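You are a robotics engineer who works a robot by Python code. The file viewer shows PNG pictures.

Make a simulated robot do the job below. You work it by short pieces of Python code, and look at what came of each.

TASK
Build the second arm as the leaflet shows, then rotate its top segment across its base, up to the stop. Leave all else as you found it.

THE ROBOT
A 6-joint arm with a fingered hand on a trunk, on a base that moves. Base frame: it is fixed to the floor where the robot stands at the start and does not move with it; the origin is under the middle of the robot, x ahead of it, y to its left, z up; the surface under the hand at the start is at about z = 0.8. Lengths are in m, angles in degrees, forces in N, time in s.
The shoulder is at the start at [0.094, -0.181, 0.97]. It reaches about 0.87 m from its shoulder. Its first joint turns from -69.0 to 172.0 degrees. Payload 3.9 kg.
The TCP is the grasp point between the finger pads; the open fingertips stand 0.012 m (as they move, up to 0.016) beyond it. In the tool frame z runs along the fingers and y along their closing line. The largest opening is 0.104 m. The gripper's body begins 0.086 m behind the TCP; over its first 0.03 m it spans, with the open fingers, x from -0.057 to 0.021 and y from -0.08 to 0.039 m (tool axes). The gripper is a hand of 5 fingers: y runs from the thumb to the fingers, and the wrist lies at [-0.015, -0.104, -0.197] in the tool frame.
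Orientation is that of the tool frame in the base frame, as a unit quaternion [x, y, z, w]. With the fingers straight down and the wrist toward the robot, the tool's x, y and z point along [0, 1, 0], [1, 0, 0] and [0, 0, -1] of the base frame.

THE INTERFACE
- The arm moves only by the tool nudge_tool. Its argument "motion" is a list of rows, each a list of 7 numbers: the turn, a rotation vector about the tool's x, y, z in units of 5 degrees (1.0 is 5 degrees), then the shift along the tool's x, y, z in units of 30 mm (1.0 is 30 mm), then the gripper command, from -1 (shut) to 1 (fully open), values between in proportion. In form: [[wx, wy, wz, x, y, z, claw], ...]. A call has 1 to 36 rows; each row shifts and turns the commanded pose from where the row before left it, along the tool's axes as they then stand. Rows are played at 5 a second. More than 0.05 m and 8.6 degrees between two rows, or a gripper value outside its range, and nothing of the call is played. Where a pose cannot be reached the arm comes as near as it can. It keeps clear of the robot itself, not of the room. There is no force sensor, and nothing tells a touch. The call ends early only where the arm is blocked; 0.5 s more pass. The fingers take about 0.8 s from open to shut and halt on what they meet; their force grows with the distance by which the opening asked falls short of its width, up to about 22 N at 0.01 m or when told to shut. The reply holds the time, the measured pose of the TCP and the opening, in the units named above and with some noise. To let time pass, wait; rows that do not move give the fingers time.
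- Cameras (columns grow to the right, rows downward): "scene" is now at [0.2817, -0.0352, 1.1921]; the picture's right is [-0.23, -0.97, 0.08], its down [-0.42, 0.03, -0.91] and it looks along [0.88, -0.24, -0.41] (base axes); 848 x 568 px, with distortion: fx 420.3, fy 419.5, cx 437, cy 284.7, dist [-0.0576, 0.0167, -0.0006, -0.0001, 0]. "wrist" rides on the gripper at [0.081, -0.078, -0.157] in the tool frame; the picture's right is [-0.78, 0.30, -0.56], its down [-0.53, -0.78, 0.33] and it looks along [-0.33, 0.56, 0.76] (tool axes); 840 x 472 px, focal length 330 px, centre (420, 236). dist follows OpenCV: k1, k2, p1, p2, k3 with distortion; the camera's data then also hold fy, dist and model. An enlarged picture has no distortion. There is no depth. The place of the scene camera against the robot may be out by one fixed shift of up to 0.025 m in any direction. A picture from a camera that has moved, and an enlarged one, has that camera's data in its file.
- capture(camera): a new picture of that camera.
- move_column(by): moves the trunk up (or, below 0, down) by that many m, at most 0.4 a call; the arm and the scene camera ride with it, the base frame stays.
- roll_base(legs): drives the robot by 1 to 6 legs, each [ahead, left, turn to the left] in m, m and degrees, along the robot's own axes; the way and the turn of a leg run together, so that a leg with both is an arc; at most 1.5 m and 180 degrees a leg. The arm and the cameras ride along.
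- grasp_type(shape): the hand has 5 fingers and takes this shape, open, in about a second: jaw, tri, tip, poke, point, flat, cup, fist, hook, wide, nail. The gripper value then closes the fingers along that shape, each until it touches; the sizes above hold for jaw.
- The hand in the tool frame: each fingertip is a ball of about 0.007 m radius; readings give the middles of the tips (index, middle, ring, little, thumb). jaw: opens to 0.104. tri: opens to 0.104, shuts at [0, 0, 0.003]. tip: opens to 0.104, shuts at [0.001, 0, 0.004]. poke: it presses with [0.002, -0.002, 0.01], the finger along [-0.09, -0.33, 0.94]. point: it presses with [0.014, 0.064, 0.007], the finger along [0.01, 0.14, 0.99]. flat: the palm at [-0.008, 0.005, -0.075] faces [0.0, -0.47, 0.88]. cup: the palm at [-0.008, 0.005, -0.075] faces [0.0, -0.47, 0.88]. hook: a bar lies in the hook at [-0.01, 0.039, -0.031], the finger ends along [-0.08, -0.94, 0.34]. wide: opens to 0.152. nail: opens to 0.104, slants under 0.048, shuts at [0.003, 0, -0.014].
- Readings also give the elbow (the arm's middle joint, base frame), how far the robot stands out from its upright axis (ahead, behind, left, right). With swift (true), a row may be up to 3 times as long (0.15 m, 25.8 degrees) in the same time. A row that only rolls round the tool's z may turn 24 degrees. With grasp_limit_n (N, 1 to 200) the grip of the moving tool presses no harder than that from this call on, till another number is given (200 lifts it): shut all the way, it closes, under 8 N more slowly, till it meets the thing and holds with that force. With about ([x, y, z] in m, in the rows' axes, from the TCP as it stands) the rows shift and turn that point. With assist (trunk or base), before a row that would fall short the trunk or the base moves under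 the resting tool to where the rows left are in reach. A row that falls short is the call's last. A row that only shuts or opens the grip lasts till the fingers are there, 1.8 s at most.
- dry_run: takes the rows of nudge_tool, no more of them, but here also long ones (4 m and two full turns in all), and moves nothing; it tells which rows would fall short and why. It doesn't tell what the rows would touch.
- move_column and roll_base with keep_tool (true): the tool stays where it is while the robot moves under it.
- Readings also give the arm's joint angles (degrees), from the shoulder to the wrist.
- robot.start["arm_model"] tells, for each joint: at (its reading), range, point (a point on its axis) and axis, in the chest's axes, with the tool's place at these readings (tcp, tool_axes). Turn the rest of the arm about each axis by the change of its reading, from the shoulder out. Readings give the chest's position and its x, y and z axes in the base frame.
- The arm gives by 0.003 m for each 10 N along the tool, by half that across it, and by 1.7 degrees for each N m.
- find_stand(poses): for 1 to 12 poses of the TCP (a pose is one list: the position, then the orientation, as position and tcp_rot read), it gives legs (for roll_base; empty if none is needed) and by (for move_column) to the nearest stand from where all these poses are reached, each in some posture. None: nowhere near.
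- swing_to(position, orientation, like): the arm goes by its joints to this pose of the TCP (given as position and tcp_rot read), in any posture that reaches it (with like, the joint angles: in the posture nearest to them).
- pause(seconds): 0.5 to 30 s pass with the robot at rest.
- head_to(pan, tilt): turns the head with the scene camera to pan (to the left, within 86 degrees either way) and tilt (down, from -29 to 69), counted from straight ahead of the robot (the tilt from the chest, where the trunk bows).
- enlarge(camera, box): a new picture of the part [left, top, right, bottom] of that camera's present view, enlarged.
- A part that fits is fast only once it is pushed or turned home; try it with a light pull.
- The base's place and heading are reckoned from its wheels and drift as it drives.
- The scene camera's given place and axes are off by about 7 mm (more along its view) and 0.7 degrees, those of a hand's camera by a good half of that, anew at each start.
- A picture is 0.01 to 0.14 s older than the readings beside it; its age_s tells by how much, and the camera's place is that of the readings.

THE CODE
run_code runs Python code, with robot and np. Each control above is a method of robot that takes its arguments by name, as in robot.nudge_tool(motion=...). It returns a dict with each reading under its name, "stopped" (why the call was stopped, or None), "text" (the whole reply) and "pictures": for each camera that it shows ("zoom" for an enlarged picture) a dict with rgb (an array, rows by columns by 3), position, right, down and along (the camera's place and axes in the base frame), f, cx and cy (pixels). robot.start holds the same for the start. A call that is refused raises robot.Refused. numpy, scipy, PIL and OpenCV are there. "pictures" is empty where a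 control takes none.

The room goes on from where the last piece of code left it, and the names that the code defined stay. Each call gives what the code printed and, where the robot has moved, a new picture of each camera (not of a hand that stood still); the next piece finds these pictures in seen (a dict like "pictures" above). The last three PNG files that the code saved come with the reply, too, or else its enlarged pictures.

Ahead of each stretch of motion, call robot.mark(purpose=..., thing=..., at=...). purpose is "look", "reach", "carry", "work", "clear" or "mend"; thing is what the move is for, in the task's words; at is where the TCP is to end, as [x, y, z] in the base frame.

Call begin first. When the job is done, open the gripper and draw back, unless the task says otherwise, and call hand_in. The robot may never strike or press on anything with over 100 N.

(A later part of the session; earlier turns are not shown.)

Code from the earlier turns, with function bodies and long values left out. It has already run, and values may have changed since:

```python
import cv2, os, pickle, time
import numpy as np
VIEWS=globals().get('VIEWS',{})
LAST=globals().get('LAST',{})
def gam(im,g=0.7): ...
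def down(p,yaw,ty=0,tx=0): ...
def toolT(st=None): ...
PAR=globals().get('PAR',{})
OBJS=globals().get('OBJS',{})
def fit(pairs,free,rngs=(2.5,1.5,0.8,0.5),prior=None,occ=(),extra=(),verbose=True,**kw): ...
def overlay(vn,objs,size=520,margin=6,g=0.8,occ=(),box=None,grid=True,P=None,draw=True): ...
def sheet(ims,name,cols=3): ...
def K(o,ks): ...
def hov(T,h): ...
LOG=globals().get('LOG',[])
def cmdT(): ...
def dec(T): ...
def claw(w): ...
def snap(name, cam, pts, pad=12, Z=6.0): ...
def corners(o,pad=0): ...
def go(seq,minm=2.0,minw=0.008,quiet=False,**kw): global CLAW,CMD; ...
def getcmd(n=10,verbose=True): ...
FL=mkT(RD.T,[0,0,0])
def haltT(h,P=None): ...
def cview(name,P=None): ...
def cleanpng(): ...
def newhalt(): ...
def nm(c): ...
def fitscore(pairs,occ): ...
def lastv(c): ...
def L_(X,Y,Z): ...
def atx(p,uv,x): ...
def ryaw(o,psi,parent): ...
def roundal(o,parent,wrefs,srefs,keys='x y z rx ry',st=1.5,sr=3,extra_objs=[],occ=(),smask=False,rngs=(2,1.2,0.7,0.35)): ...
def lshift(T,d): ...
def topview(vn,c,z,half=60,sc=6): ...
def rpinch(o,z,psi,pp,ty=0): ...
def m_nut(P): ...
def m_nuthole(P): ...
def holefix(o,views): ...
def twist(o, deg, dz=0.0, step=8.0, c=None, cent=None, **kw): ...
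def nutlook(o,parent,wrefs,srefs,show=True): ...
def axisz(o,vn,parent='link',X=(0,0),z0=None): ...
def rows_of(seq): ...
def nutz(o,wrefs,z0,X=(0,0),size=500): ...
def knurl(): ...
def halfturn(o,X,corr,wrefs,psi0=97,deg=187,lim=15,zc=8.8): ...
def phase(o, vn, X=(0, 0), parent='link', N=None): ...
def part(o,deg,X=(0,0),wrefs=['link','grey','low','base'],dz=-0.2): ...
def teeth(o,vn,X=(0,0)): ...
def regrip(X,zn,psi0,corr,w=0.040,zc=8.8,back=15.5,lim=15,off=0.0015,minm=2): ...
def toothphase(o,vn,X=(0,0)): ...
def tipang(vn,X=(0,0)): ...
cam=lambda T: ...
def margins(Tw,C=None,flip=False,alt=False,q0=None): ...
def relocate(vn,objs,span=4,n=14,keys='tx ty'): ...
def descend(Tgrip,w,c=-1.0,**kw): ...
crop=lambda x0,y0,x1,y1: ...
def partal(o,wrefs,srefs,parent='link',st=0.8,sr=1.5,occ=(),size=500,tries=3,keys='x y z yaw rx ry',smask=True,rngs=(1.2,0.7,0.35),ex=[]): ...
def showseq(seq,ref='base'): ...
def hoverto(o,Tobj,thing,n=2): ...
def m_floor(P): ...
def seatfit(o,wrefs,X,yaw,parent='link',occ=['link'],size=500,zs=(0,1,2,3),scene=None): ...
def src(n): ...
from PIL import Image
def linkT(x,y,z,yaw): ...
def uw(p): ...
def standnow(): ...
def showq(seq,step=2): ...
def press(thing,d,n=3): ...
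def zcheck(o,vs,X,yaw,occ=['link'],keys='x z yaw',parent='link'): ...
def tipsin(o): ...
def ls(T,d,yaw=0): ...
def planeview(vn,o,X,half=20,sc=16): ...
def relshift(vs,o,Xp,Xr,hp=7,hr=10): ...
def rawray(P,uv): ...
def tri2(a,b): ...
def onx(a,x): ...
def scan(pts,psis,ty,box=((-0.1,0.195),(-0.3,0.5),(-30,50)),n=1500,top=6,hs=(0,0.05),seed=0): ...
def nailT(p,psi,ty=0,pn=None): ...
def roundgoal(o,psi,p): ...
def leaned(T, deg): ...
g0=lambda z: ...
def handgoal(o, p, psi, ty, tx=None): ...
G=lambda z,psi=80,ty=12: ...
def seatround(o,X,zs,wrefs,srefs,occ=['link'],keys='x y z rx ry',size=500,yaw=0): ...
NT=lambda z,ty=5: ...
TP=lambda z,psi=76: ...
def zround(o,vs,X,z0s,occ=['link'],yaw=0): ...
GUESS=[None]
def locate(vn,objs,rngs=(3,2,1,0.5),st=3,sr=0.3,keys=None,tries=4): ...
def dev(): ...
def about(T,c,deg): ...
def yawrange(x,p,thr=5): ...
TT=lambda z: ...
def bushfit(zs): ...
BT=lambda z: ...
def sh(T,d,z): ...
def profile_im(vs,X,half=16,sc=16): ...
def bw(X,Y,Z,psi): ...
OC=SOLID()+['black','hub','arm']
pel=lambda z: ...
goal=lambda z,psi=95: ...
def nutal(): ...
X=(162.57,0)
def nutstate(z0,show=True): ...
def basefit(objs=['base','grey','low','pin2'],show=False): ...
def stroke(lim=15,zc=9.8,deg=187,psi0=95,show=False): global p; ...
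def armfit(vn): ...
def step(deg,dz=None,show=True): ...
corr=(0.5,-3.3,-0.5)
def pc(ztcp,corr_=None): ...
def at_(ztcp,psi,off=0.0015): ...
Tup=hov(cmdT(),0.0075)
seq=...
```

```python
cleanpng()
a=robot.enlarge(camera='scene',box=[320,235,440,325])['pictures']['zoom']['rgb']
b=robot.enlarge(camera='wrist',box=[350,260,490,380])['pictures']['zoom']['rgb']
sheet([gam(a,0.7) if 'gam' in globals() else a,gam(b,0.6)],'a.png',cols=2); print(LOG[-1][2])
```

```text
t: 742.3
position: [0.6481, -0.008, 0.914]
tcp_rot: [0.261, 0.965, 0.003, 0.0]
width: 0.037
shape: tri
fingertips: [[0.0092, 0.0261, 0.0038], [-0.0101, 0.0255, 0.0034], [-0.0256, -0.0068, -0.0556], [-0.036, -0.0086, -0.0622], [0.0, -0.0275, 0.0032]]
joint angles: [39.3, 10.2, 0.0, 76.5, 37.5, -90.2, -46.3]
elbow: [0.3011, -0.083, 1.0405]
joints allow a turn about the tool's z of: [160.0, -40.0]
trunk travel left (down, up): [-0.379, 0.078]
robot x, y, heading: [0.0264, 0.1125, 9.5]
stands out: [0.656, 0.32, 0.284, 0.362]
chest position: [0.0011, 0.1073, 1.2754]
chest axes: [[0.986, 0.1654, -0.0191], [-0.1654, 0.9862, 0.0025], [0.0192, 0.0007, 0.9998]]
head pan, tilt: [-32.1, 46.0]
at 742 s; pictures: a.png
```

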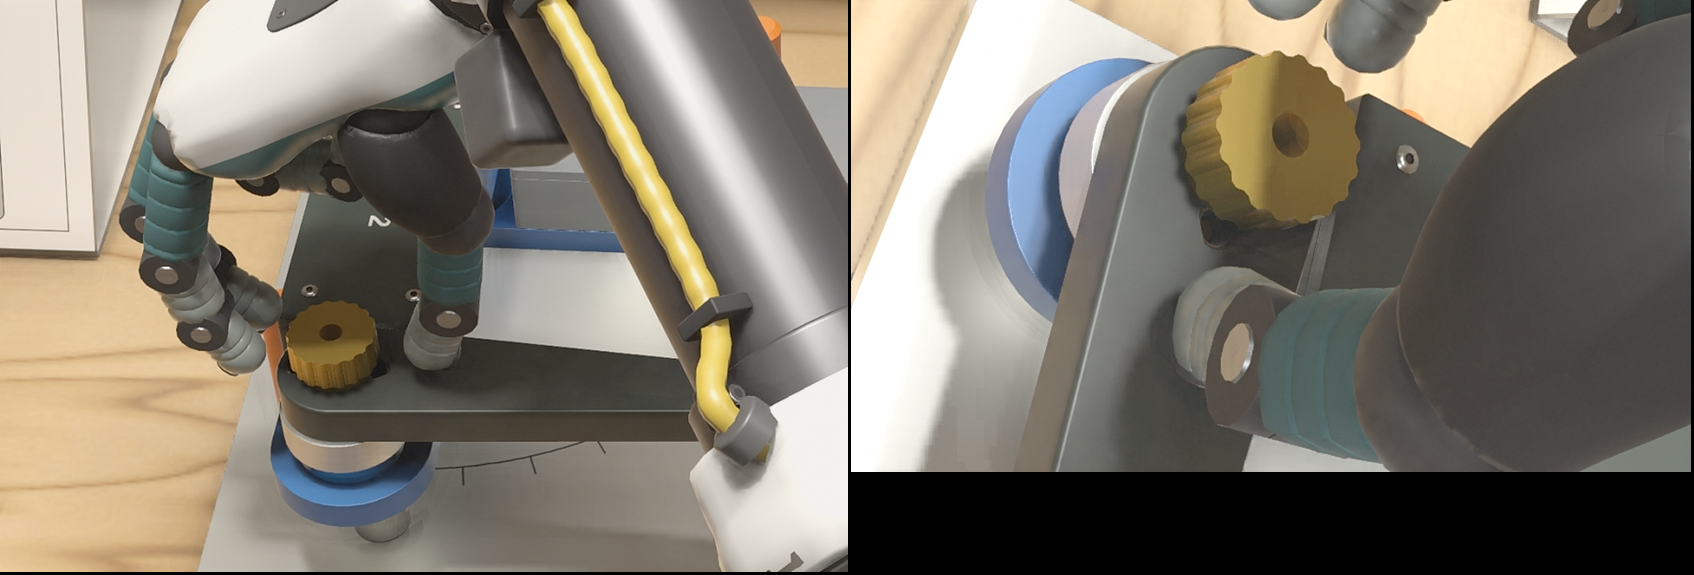

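```python
s=nm('s'); snap(s,'scene',np.vstack([corners(o) for o in ['nutR','hub']]+[L_(162.57,60,60)[None],L_(162.57,-50,70)[None]]),pad=8)
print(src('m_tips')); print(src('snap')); print(OBJS['TIPS'] if 'TIPS' in OBJS else None)
cleanpng(); ims=[overlay(s,['TIPS','nutR','arm'],size=900),overlay(lastv('w'),['TIPS','nutR','arm'],size=800)]; sheet(ims,'m.png',cols=2)
print(FL.round(4))
```

```text
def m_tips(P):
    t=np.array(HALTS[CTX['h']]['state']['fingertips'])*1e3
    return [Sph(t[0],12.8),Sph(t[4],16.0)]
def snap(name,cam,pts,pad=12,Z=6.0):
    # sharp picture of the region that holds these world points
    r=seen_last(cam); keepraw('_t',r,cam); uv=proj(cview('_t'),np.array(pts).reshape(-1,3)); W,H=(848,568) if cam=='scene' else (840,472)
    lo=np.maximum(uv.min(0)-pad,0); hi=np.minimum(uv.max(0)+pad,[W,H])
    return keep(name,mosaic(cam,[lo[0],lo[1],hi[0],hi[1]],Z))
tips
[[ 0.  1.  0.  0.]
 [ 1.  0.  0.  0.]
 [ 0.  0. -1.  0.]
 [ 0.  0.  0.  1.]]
at 742 s; pictures: m.png
```

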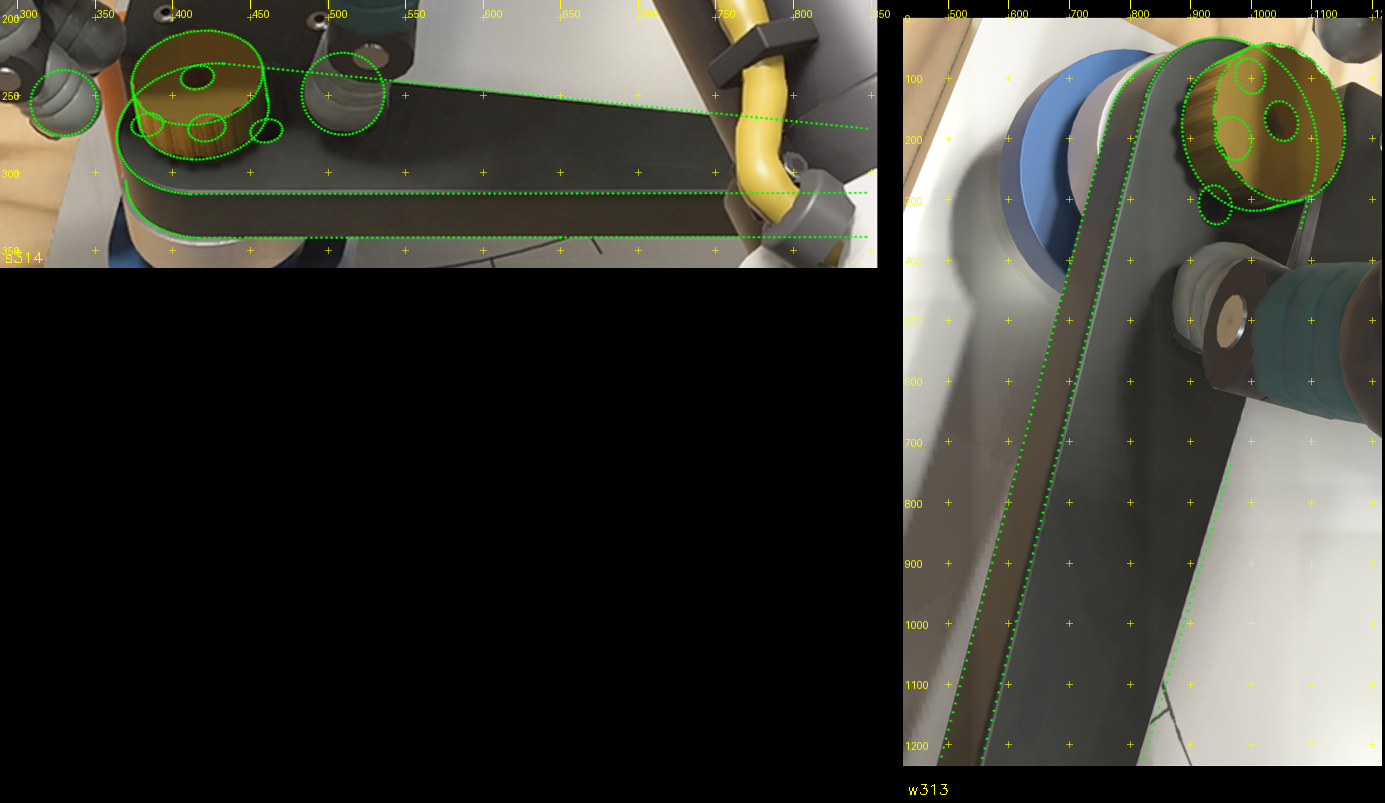

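```python
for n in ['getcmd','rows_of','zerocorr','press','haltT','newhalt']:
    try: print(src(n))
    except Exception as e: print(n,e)
print(robot.dry_run(motion=[[0,0,0,0,0,0,0]])['text'])
```

```text
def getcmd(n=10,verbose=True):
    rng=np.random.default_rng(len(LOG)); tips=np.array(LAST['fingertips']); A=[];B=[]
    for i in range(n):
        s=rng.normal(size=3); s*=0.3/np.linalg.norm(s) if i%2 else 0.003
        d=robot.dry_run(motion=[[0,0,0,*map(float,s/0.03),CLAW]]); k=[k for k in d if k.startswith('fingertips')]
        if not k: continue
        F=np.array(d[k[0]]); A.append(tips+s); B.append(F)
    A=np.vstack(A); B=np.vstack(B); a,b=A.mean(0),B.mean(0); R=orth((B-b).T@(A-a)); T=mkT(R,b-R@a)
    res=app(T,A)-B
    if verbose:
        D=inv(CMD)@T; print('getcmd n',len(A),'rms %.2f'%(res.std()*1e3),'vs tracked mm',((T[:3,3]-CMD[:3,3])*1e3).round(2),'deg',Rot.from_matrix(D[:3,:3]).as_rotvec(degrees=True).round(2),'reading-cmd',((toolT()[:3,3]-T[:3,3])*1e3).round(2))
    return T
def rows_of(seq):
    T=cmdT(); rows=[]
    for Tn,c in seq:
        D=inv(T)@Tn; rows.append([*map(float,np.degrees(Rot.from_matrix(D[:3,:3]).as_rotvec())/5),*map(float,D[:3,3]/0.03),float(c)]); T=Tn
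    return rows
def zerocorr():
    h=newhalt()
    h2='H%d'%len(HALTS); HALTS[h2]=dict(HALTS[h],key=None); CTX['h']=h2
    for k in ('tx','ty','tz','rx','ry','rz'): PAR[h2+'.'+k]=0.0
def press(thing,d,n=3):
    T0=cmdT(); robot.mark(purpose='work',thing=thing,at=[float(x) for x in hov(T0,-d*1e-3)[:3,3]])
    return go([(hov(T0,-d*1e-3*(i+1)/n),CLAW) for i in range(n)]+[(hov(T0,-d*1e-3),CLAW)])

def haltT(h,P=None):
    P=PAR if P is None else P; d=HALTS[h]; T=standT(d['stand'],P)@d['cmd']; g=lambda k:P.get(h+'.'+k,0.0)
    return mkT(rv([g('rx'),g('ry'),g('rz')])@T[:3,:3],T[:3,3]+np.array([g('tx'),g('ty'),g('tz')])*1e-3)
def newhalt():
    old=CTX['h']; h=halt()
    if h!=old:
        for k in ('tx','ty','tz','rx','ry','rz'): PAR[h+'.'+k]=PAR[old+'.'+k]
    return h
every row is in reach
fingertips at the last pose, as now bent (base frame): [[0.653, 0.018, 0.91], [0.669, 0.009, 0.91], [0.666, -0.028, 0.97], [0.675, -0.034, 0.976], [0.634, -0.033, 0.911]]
at 742 s; pictures: scene, wrist
```

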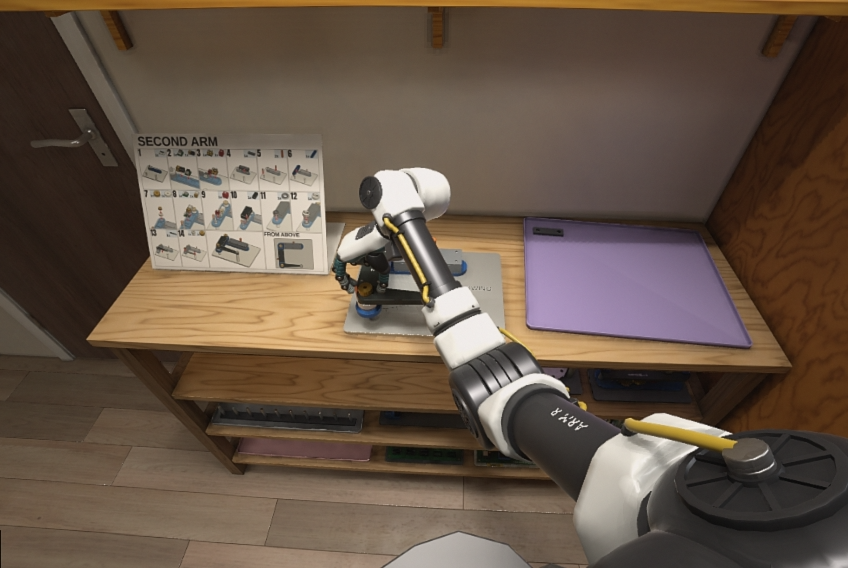

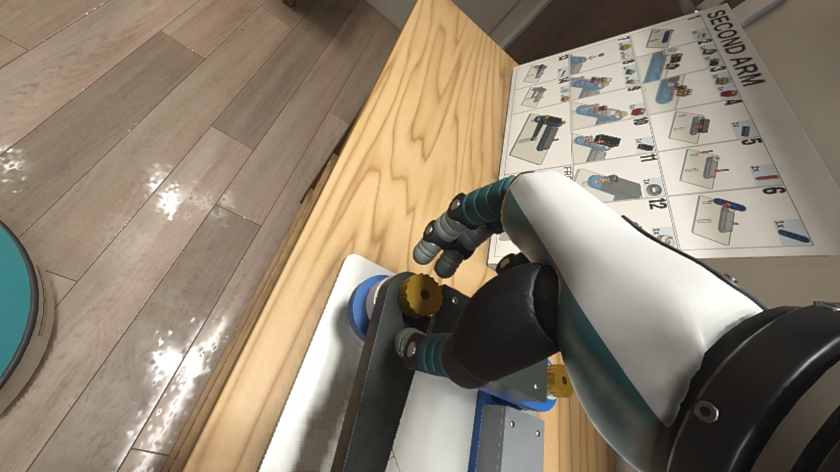

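```python
Tc_=getcmd(n=16)
```

```text
getcmd n 80 rms 0.50 vs tracked mm [-0.38 -1.78  4.62] deg [ 0.02 -0.06 -0.28] reading-cmd [0.38 0.81 0.54]
at 742 s; pictures: scene, wrist
```

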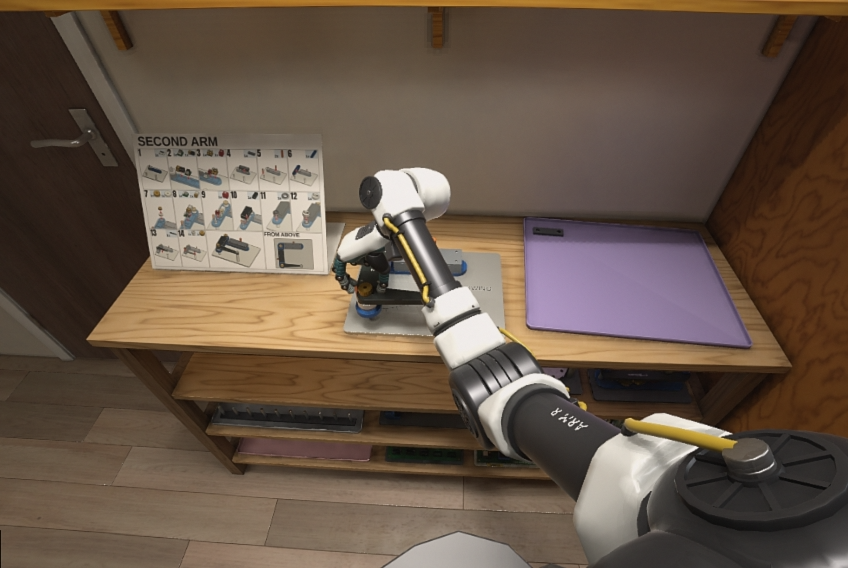

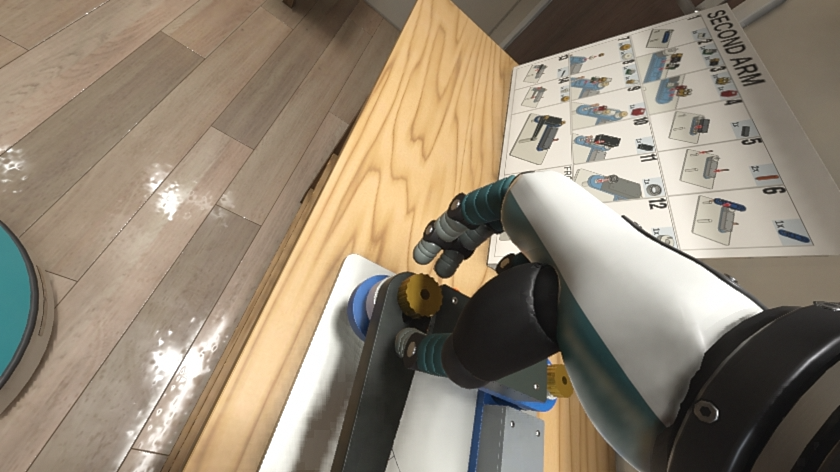

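```python
Ttrue=haltT(VIEWS[lastv('w')]['halt'])
CMD=Tc_.copy()
corr=tuple(((Ttrue[:3,3]-cmdT()[:3,3])*1e3).round(2)); print('corr',corr); GUESS[0]=list(corr)
p=pc(56.0)
robot.mark(purpose='work',thing='elbow nut',at=[float(x) for x in p])
Te=at_(56.0,60)
go([(Te,claw(0.038)),(Te,claw(0.032)),(Te,-1.0)],grasp_limit_n=22)
print(LAST['width'],LAST['fingertips'])
z=nutstate(43.8)
```

```text
corr (np.float64(1.2), np.float64(-1.72), np.float64(-1.54))
rows 3 min margin 26 at 1 end 26 wall 0.319 max dq 2 end q [ 40  10   0  74  37 -89 -47]
t 744.6 pos [644.7   2.8 908.6] yaw 60.3 z-axis [ 0.002  0.006 -1.   ] w 0.0192 q [39.0, 10.2, 0.0, 76.2, 37.5, -89.8, -46.6] stopped None
   meas-cmd mm [-1.17 -1.91 -0.79] deg(tool) [-0.33  0.09 -0.27]
0.0192 [[0.0093, 0.0149, 0.0038], [-0.0091, 0.0155, 0.0036], [-0.0243, -0.0068, -0.0615], [-0.0362, -0.0076, -0.0667], [-0.0002, -0.0172, 0.0028]]
H197.tx=1.65(0.13) H197.ty=-1.04(0.11) H197.tz=-1.52(0.27) H197.rx=0.17(0.12) H197.ry=-0.26(0.09) H197.rz=-0.40(0.04)
  res: w315/link n271 m0.11 w315/black n166 m0.06 w315/arm n114 m0.16 w315/hub n88 m0.09
nut z 43.8 tips [[-61.5, -126.2, 86.3], [17.0, 17.4, 17.9], [52.3, 52.5, 53.1], -94.5]
at 745 s; pictures: scene, wrist, m.png
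```

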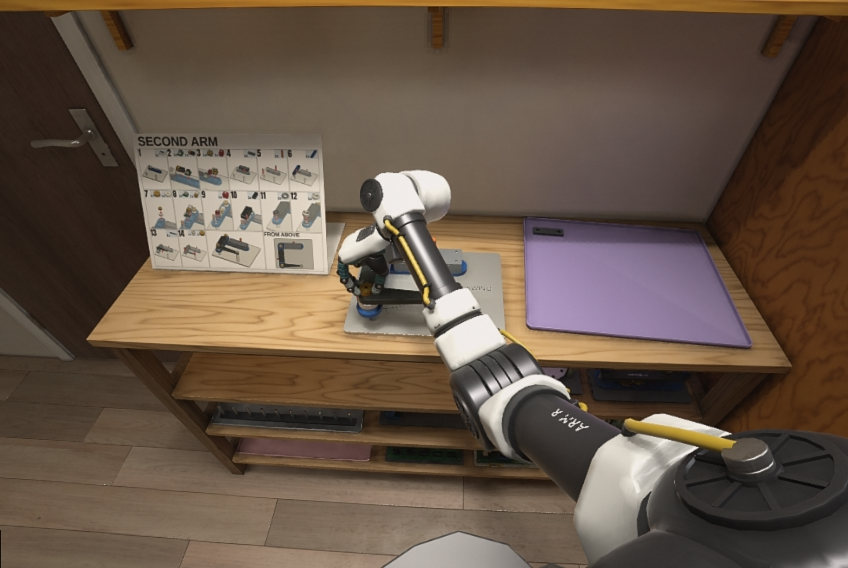

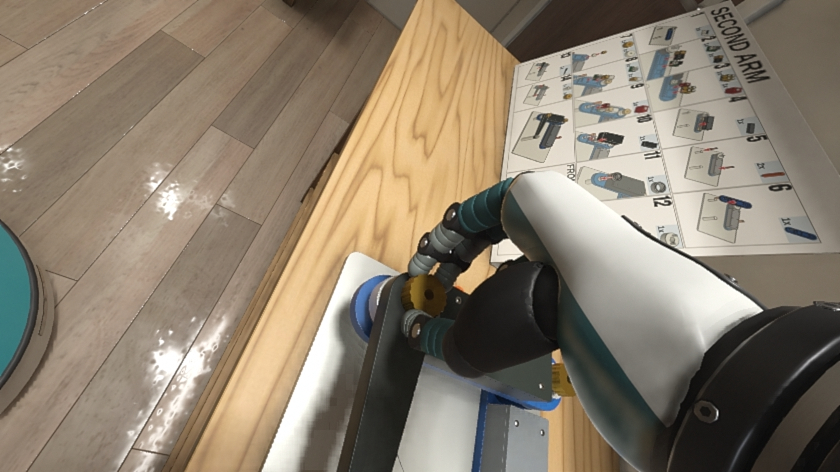

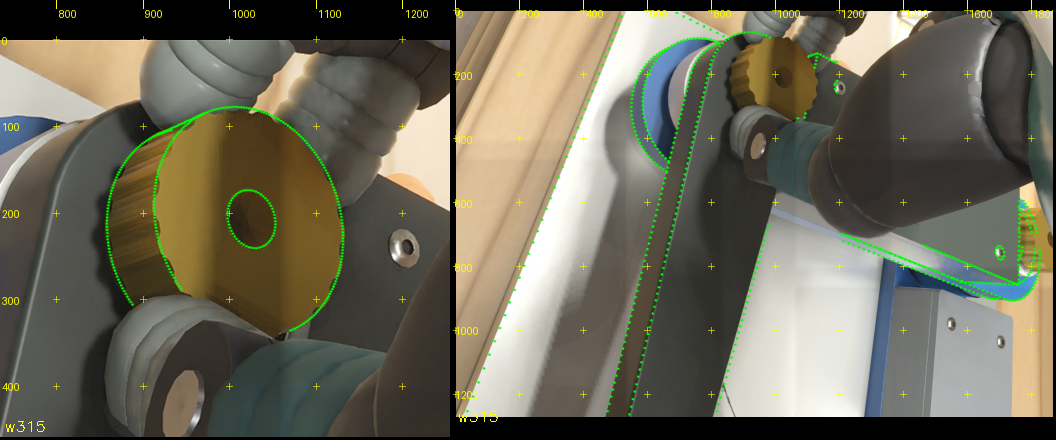

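```python
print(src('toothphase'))
step(50,dz=-0.1)
```

```text
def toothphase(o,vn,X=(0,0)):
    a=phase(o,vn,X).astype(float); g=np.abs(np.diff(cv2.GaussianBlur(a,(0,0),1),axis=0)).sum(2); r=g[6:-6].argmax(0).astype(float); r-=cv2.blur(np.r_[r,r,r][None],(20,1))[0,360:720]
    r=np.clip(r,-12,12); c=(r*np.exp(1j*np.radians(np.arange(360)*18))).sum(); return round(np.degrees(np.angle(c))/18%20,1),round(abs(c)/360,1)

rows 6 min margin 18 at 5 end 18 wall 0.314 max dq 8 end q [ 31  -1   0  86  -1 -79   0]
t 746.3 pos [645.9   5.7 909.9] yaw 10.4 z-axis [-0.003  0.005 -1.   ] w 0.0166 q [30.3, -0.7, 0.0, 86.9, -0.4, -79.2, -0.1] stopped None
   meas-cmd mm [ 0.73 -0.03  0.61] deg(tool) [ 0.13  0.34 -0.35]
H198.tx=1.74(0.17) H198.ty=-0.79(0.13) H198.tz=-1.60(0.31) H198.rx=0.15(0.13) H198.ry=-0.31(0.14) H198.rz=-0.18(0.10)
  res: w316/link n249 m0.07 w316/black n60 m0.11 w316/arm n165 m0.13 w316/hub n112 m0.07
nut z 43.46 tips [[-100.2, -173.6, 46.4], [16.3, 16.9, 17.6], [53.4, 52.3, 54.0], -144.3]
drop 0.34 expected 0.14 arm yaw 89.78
at 746 s; pictures: scene, wrist, m.png, a.png
```

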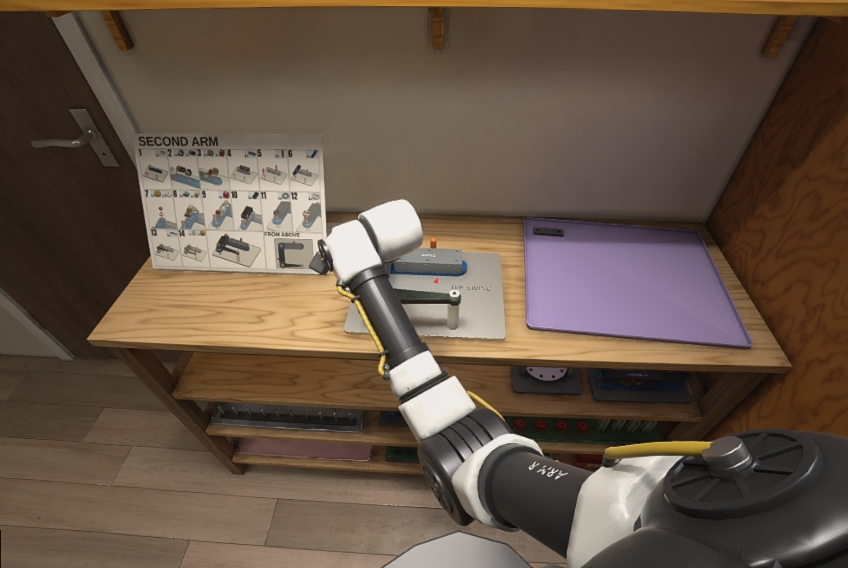

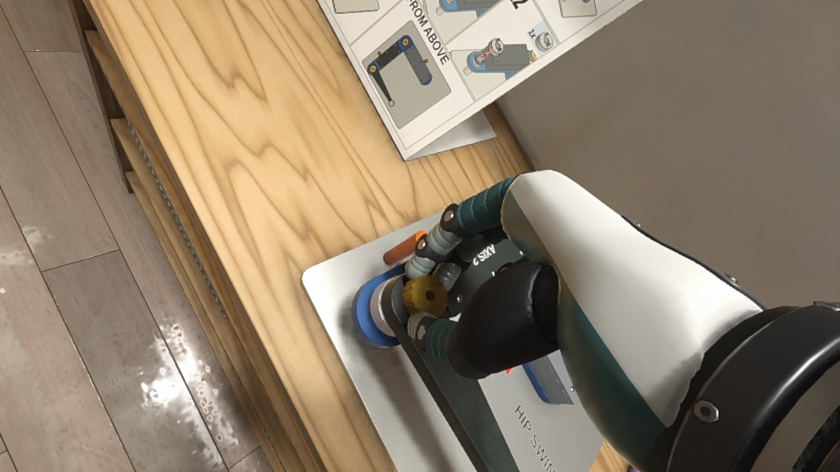

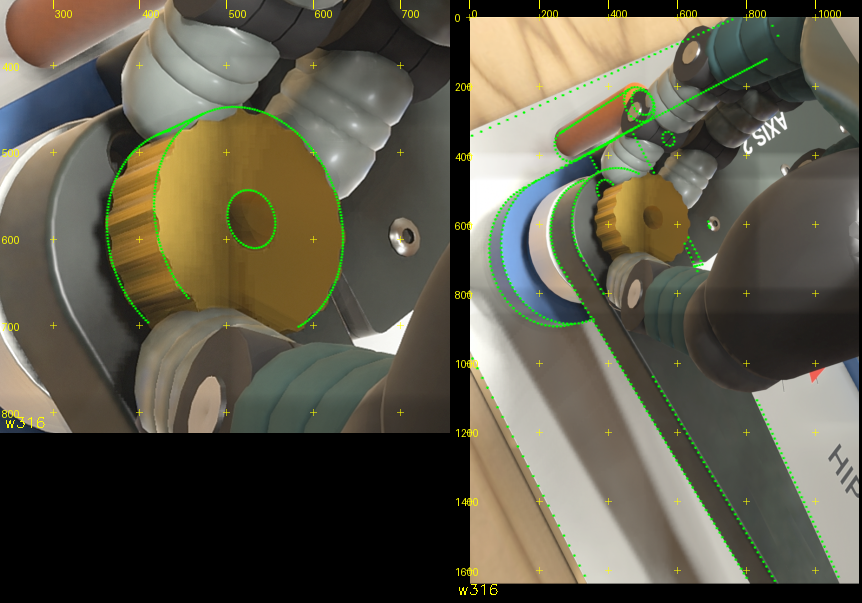

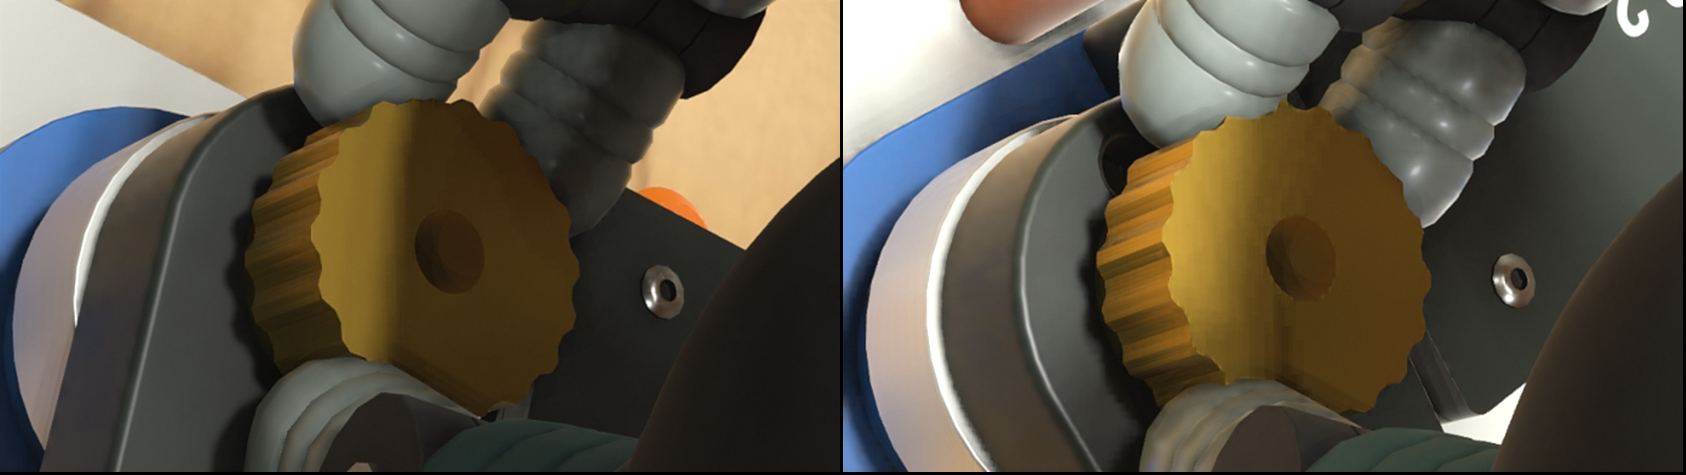

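```python
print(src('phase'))
for v in ['w311','w313','w315','w316']:
    print(v,toothphase('nutR',v,X))
cview(lastv('w')); print(LAST['fingertips'])
```

```text
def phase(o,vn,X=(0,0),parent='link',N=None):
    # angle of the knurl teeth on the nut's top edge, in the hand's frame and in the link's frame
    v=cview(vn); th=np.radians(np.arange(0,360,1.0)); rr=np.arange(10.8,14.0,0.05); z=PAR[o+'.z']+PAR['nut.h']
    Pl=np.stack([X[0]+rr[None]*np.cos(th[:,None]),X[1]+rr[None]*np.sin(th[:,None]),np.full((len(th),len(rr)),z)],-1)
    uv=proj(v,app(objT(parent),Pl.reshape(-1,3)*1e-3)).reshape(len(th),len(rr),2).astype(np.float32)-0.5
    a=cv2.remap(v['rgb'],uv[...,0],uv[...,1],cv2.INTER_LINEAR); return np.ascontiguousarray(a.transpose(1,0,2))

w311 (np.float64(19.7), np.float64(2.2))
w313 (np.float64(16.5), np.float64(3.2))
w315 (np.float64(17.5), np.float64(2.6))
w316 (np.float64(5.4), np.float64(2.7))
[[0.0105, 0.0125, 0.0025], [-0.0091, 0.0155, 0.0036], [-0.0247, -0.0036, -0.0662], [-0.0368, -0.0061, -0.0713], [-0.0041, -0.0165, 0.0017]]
at 746 s; pictures: none, as the robot has not moved
```

```python
def sync():
    global CMD,corr
    Ttrue=haltT(VIEWS[lastv('w')]['halt']); CMD=getcmd(n=14)
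    corr=tuple(float(x) for x in ((Ttrue[:3,3]-cmdT()[:3,3])*1e3).round(2)); GUESS[0]=list(corr); print('corr',corr)
def nip(psi,deg,ztcp=55.8):
    global p
    p=pc(ztcp); robot.mark(purpose='work',thing='elbow nut',at=[float(x) for x in p])
    ps=dec(cmdT())[3]; n=max(1,int(np.ceil(abs(psi-ps)/15)))
    seq=[(cmdT(),claw(0.036))]+[(at_(ztcp,ps+(psi-ps)*i/n),claw(0.036)) for i in range(1,n+1)]+[(at_(ztcp,psi),-1.0)]
    go(seq,grasp_limit_n=22,quiet=True); nutstate(PAR['nutR.z'],show=False); a=toothphase('nutR',lastv('w'),X); k0=knurl()
    twist(None,-deg,dz=-0.05,step=6,cent=p); k1=knurl(); nutstate(PAR['nutR.z']); b=toothphase('nutR',lastv('w'),X)
    print('phase',a,b,'turned (mod 20)',round((a[0]-b[0])%20,1),'tips',LAST['fingertips'][0],LAST['fingertips'][1],LAST['fingertips'][4],'arm yaw',armfit(lastv('w'))); sheet([k0,k1],'a.png',cols=2)
sync()
nip(25,27)
```

```text
getcmd n 70 rms 0.42 vs tracked mm [ 0.45 -0.64  0.03] deg [-0.01  0.03 -0.03] reading-cmd [0.28 0.6  0.58]
corr (1.29, -0.15, -1.63)
rows 3 min margin 18 at 0 end 22 wall 0.314 max dq 14 end q [ 32   4   0  86  13 -81 -14]
H199.tx=1.70(0.21) H199.ty=1.78(0.11) H199.tz=-1.72(0.35) H199.rx=0.12(0.14) H199.ry=-0.43(0.15) H199.rz=-0.45(0.13)
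  res: w317/link n220 m0.07 w317/black n15 m0.06 w317/arm n146 m0.13 w317/hub n94 m0.06
nut z 43.5 tips [[-94.4, -153.7, 47.3], [16.3, 17.7, 17.7], [51.7, 51.9, 51.9], -129.6]
rows 5 min margin 15 at 4 end 15 wall 0.315 max dq 5 end q [ 31  -4   0  84 -11 -78  12]
t 751.4 pos [644.    6.3 910.5] yaw -1.9 z-axis [ 0.     0.003 -1.   ] w 0.0 q [29.9, -4.1, 0.0, 85.9, -11.4, -78.4, 11.4] stopped None
   meas-cmd mm [-1.06  1.81  1.27] deg(tool) [ 0.    0.16 -0.11]
H200.tx=3.77(0.28) H200.ty=-1.30(0.35) H200.tz=-1.55(0.76) H200.rx=0.01(0.20) H200.ry=0.13(0.14) H200.rz=-0.46(0.08)
  res: w318/link n146 m0.12 w318/black n37 m0.19 w318/arm n34 m0.13 w318/hub n19 m0.18
nut z 41.93 tips [[-107.8, 137.7, 35.9], [11.2, 10.5, 5.8], [52.4, 52.1, 52.6], -156.6]
phase (np.float64(5.4), np.float64(2.8)) (np.float64(18.9), np.float64(2.1)) turned (mod 20) 6.5 tips [0.0095, 0.0064, 0.0034] [-0.0085, 0.0033, 0.0037] [-0.0002, -0.0067, 0.0032] arm yaw 89.63
at 751 s; pictures: scene, wrist, m.png, a.png
```

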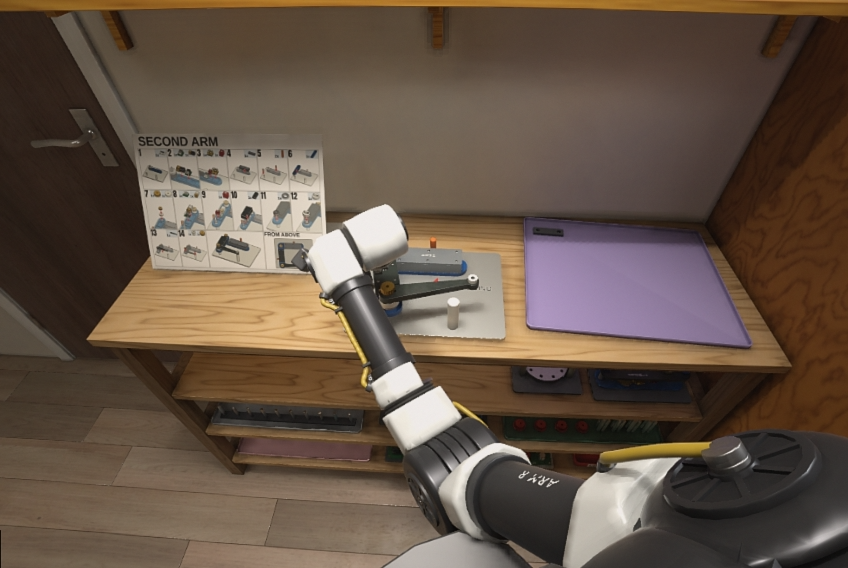

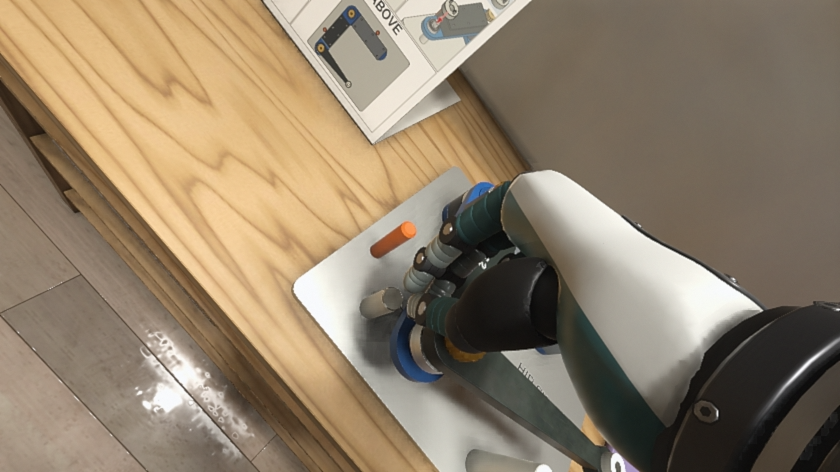

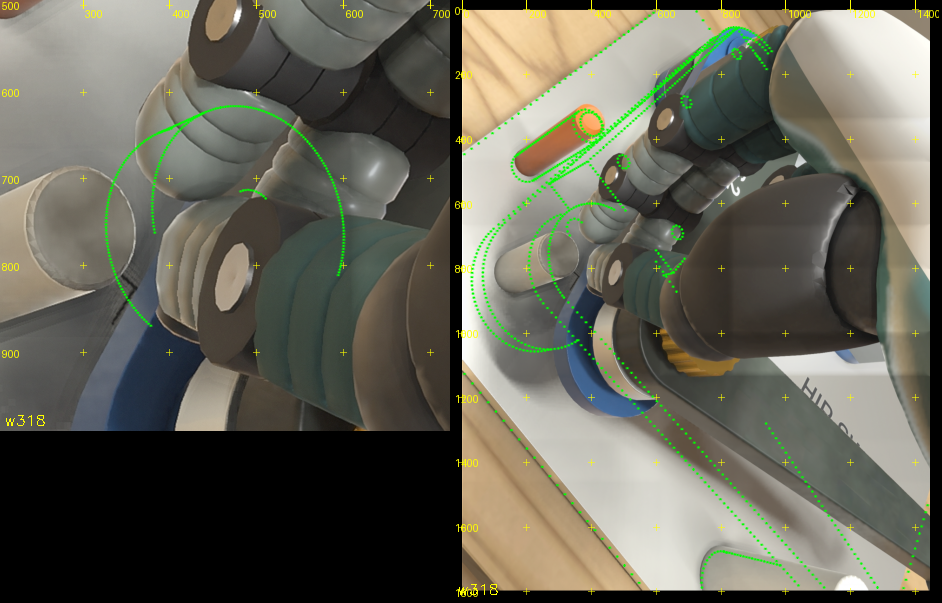

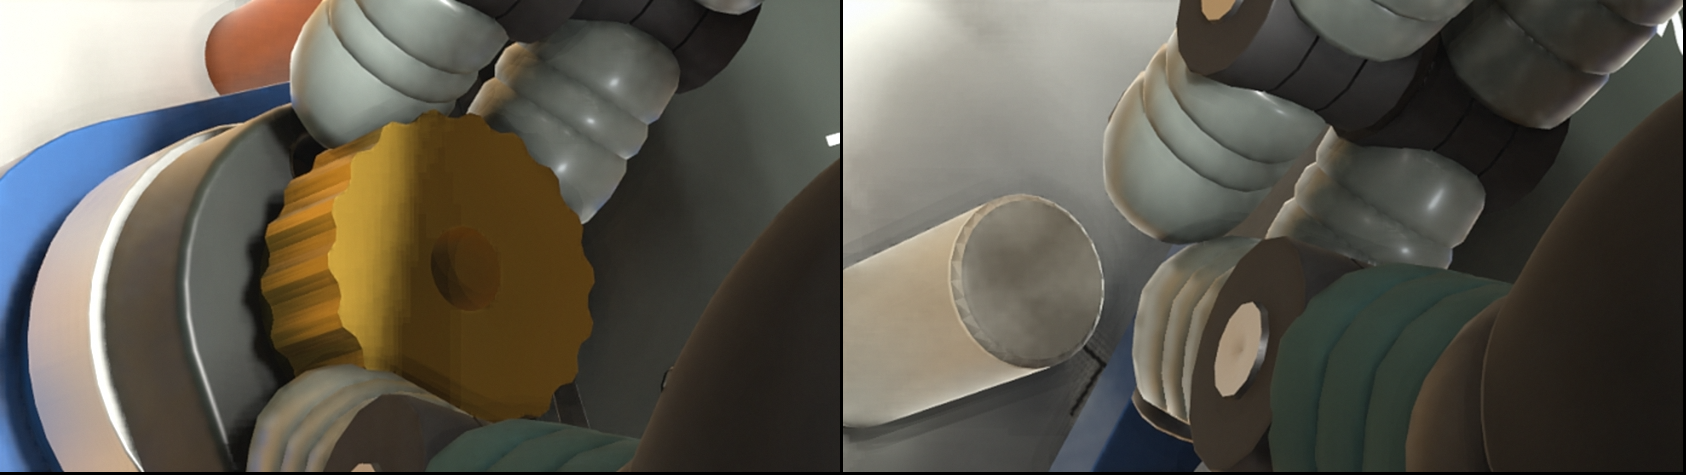

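```python
PAR['nutR.z']=43.5; PAR['link.yaw']=-77.0
s=nm('s'); newhalt(); snap(s,'scene',np.vstack([corners(o) for o in ['base','link','arm']]),pad=12)
best=None
for y0 in np.arange(-82,-70,1.0):
    PAR['link.yaw']=y0; sc=fitscore([(s,'arm'),(s,'bush')],OC)
    if best is None or sc>best[0]: best=(sc,y0)
print(best); PAR['link.yaw']=best[1]
b0=[PAR['base.'+k] for k in ('x','y','yaw')]
fit([(s,o) for o in ['base','grey','low','pin2']],K('base','x y yaw'),rngs=(3,1.5,0.8,0.4),occ=OC+['bush'])
fit([(s,o) for o in ['arm','bush','nutR']],['link.yaw','arm.yaw'],rngs=(3,2,1,0.5),occ=OC+['bush'])
print('base moved',np.round(np.array([PAR['base.'+k] for k in ('x','y','yaw')])-b0,2))
cleanpng(); sheet([overlay(s,['base','grey','arm','bush','pin2','nutR','black'],size=1100,occ=OC+['bush'])],'m.png')
```

```text
(np.float64(189.2624772607967), np.float64(-76.0))
base.x=793.82(0.06) base.y=-67.13(0.06) base.yaw=-115.43(0.02)
  res: s319/base n371 m0.14 s319/grey n397 m0.23 s319/low n170 m0.05 s319/pin2 n149 m0.23
link.yaw=-76.12(0.02) arm.yaw=89.75(0.03)
  res: s319/arm n343 m0.16 s319/bush n143 m0.04 s319/nutR n130 m0.35
base moved [-0.1  -0.12 -0.01]
at 751 s; pictures: m.png
```

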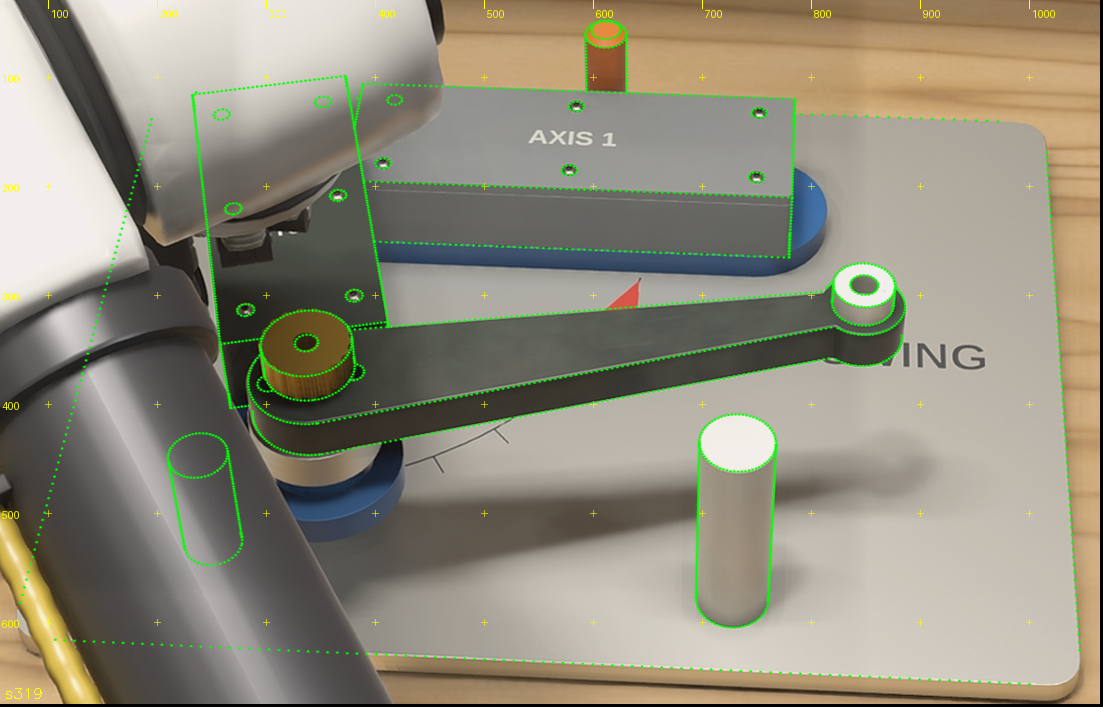

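```python
s2=nm('s'); snap(s2,'scene',corners('nutR'),pad=8)
fit([(s2,'nutR')],['nutR.x','nutR.y'],rngs=(1,0.5)); print(toothphase('nutR',s2,(PAR['nutR.x'],PAR['nutR.y'])))
a=phase('nutR',s2,(PAR['nutR.x'],PAR['nutR.y'])); PAR['nutR.x'],PAR['nutR.y']=X
cleanpng(); sheet([overlay(s2,['nutR'],size=600)],'m.png'); Image.fromarray(cv2.resize(gam(a,0.6),(1440,200))).save('a.png')
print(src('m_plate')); print({k:round(float(v),2) for k,v in PAR.items() if k.startswith(('pl.','po','p1','p2','pin','link','li.','lk.','base.','low.','lo.'))})
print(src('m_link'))
```

```text
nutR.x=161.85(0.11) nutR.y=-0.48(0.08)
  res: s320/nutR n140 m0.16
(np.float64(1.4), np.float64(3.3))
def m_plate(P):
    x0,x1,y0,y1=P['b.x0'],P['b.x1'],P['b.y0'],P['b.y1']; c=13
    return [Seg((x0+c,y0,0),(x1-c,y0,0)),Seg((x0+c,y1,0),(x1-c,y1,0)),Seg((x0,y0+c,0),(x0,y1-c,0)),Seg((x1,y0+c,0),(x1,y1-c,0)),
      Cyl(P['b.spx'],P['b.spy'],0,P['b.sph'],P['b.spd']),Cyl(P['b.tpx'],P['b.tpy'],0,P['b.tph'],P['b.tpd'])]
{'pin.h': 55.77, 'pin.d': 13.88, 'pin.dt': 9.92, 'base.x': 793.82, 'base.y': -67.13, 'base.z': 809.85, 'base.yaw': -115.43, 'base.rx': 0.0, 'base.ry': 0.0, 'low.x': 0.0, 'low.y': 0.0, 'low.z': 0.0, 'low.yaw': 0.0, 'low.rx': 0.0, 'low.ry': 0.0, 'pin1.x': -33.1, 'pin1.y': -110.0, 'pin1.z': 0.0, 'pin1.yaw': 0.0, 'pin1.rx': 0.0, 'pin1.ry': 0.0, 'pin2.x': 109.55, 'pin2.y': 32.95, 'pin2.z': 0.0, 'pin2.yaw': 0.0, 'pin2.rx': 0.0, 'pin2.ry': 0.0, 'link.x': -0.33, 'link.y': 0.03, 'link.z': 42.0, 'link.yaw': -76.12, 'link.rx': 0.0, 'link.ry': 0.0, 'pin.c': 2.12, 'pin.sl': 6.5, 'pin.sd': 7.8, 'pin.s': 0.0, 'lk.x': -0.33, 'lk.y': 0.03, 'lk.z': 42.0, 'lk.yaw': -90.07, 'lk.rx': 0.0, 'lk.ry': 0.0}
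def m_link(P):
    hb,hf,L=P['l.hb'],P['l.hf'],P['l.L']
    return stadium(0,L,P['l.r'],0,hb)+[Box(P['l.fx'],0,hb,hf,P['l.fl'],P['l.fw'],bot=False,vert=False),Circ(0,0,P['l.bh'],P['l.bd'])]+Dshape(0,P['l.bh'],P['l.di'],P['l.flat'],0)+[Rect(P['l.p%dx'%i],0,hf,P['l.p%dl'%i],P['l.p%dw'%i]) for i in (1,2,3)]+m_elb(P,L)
at 751 s; pictures: m.png, a.png
```

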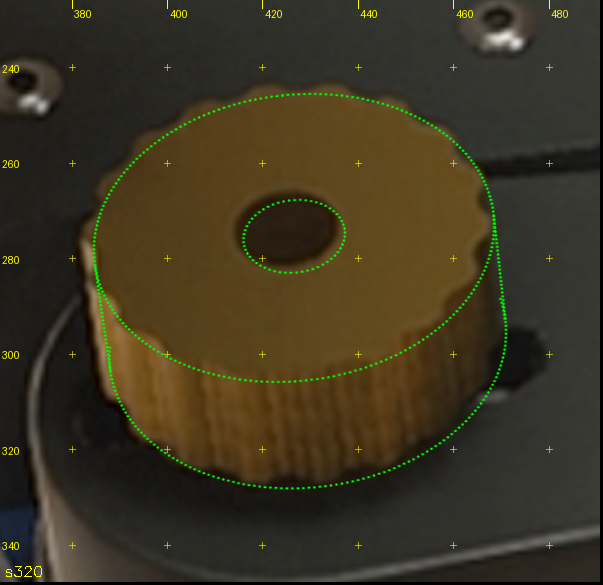

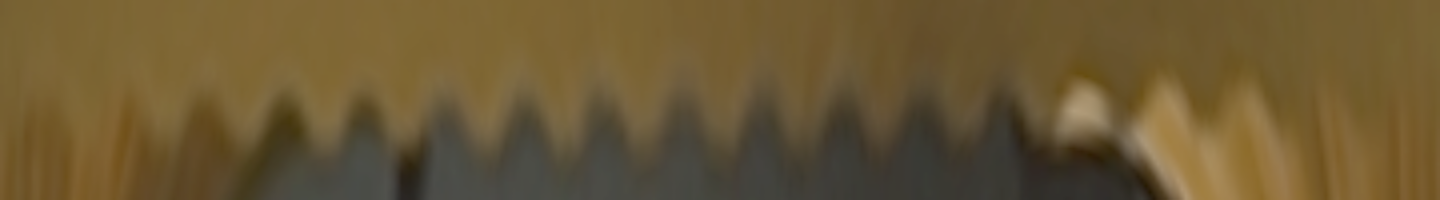

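```python
CMD=getcmd(n=14); corr=(1.2,-0.4,-1.55); GUESS[0]=list(corr)
ps0=dec(cmdT())[3]; psi=75+14.35
robot.mark(purpose='mend',thing='elbow nut',at=[float(x) for x in pc(56.0)])
Ta=hov(cmdT(),0.009); Tb=hov(cmdT(),0.018)
Tg=at_(74,psi); seq=[(Ta,-1.0),(Tb,claw(0.02))]
n=7
for i in range(1,n+1):
    f=i/n; T=down(Tb[:3,3]*(1-f)+Tg[:3,3]*f,ps0+(psi-ps0)*f); seq.append((T,claw(0.040)))
seq+=[(at_(64,psi),claw(0.040)),(at_(57,psi),claw(0.040))]
showseq(seq) if False else None
go(seq)
CMD=getcmd(n=14)
z=nutstate(43.5); print(toothphase('nutR',lastv('w'),X))
```

```text
getcmd n 70 rms 0.51 vs tracked mm [-0.22 -0.19  0.08] deg [ 0.   -0.04  0.03] reading-cmd [-0.83  2.01  1.19]
rows 11 min margin 11 at 8 end 13 wall 0.262 max dq 14 end q [  50   15    0   57   48 -102  -79]
Traceback (most recent call last):
  File "code360", line 11, in <module>
    go(seq)
    ~~^^^^^
Refused: row 3 steps farther than a row can; nothing moved
at 751 s; pictures: scene, wrist
```

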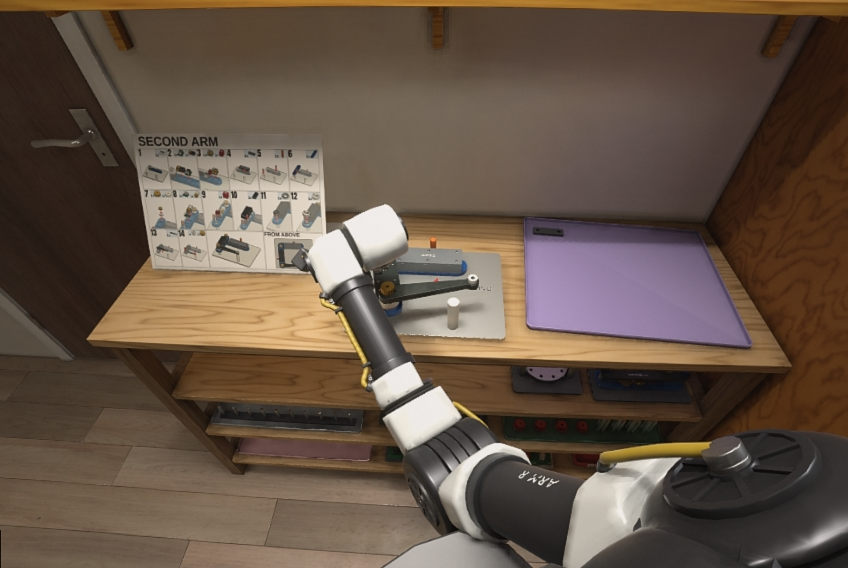

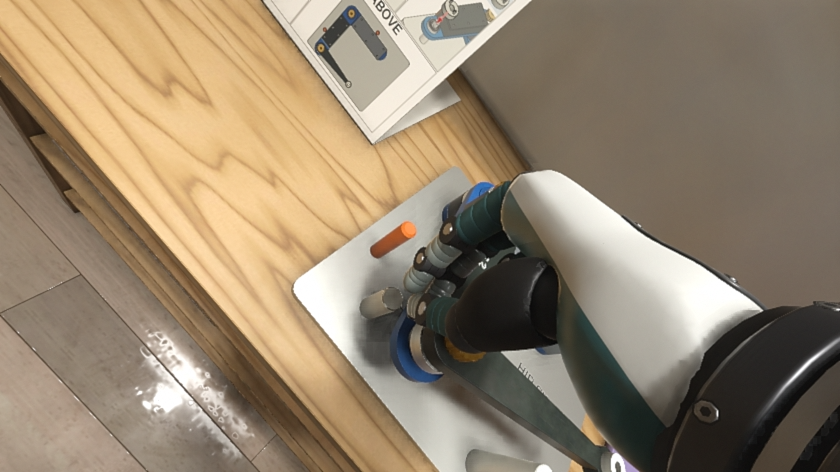

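```python
seq=[(Ta,-1.0),(Tb,claw(0.02))]
n=11
for i in range(1,n+1):
    f=i/n; T=down(Tb[:3,3]*(1-f)+Tg[:3,3]*f,ps0+(psi-ps0)*f); seq.append((T,claw(0.040)))
seq+=[(at_(64,psi),claw(0.040)),(at_(57,psi),claw(0.040))]
go(seq)
CMD=getcmd(n=14)
z=nutstate(43.5); print(toothphase('nutR',lastv('w'),X))
```

```text
rows 15 min margin 11 at 12 end 13 wall 0.262 max dq 9 end q [  50   15    0   57   48 -102  -79]
t 755.3 pos [632.9 -34.6 911. ] yaw 89.2 z-axis [-0.002  0.002 -1.   ] w 0.0397 q [48.0, 15.1, 0.0, 60.5, 48.7, -102.6, -76.6] stopped None
   meas-cmd mm [-0.62  0.77  0.6 ] deg(tool) [-0.11  0.12  0.19]
getcmd n 70 rms 0.56 vs tracked mm [-0.23  0.03  0.17] deg [-0.01  0.01 -0.08] reading-cmd [-0.38  0.75  0.43]
H201.tx=0.61(0.08) H201.ty=-1.33(0.13) H201.tz=-0.90(0.22) H201.rx=0.15(0.11) H201.ry=-0.13(0.07) H201.rz=-0.06(0.04)
  res: w321/link n321 m0.13 w321/black n263 m0.05 w321/arm n166 m0.19 w321/hub n88 m0.13
nut z 43.65 tips [[-58.1, -96.9, 99.7], [25.5, 25.4, 29.2], [53.3, 53.6, 54.8], -79.1]
(np.float64(1.1), np.float64(3.0))
at 755 s; pictures: scene, wrist, m.png
```

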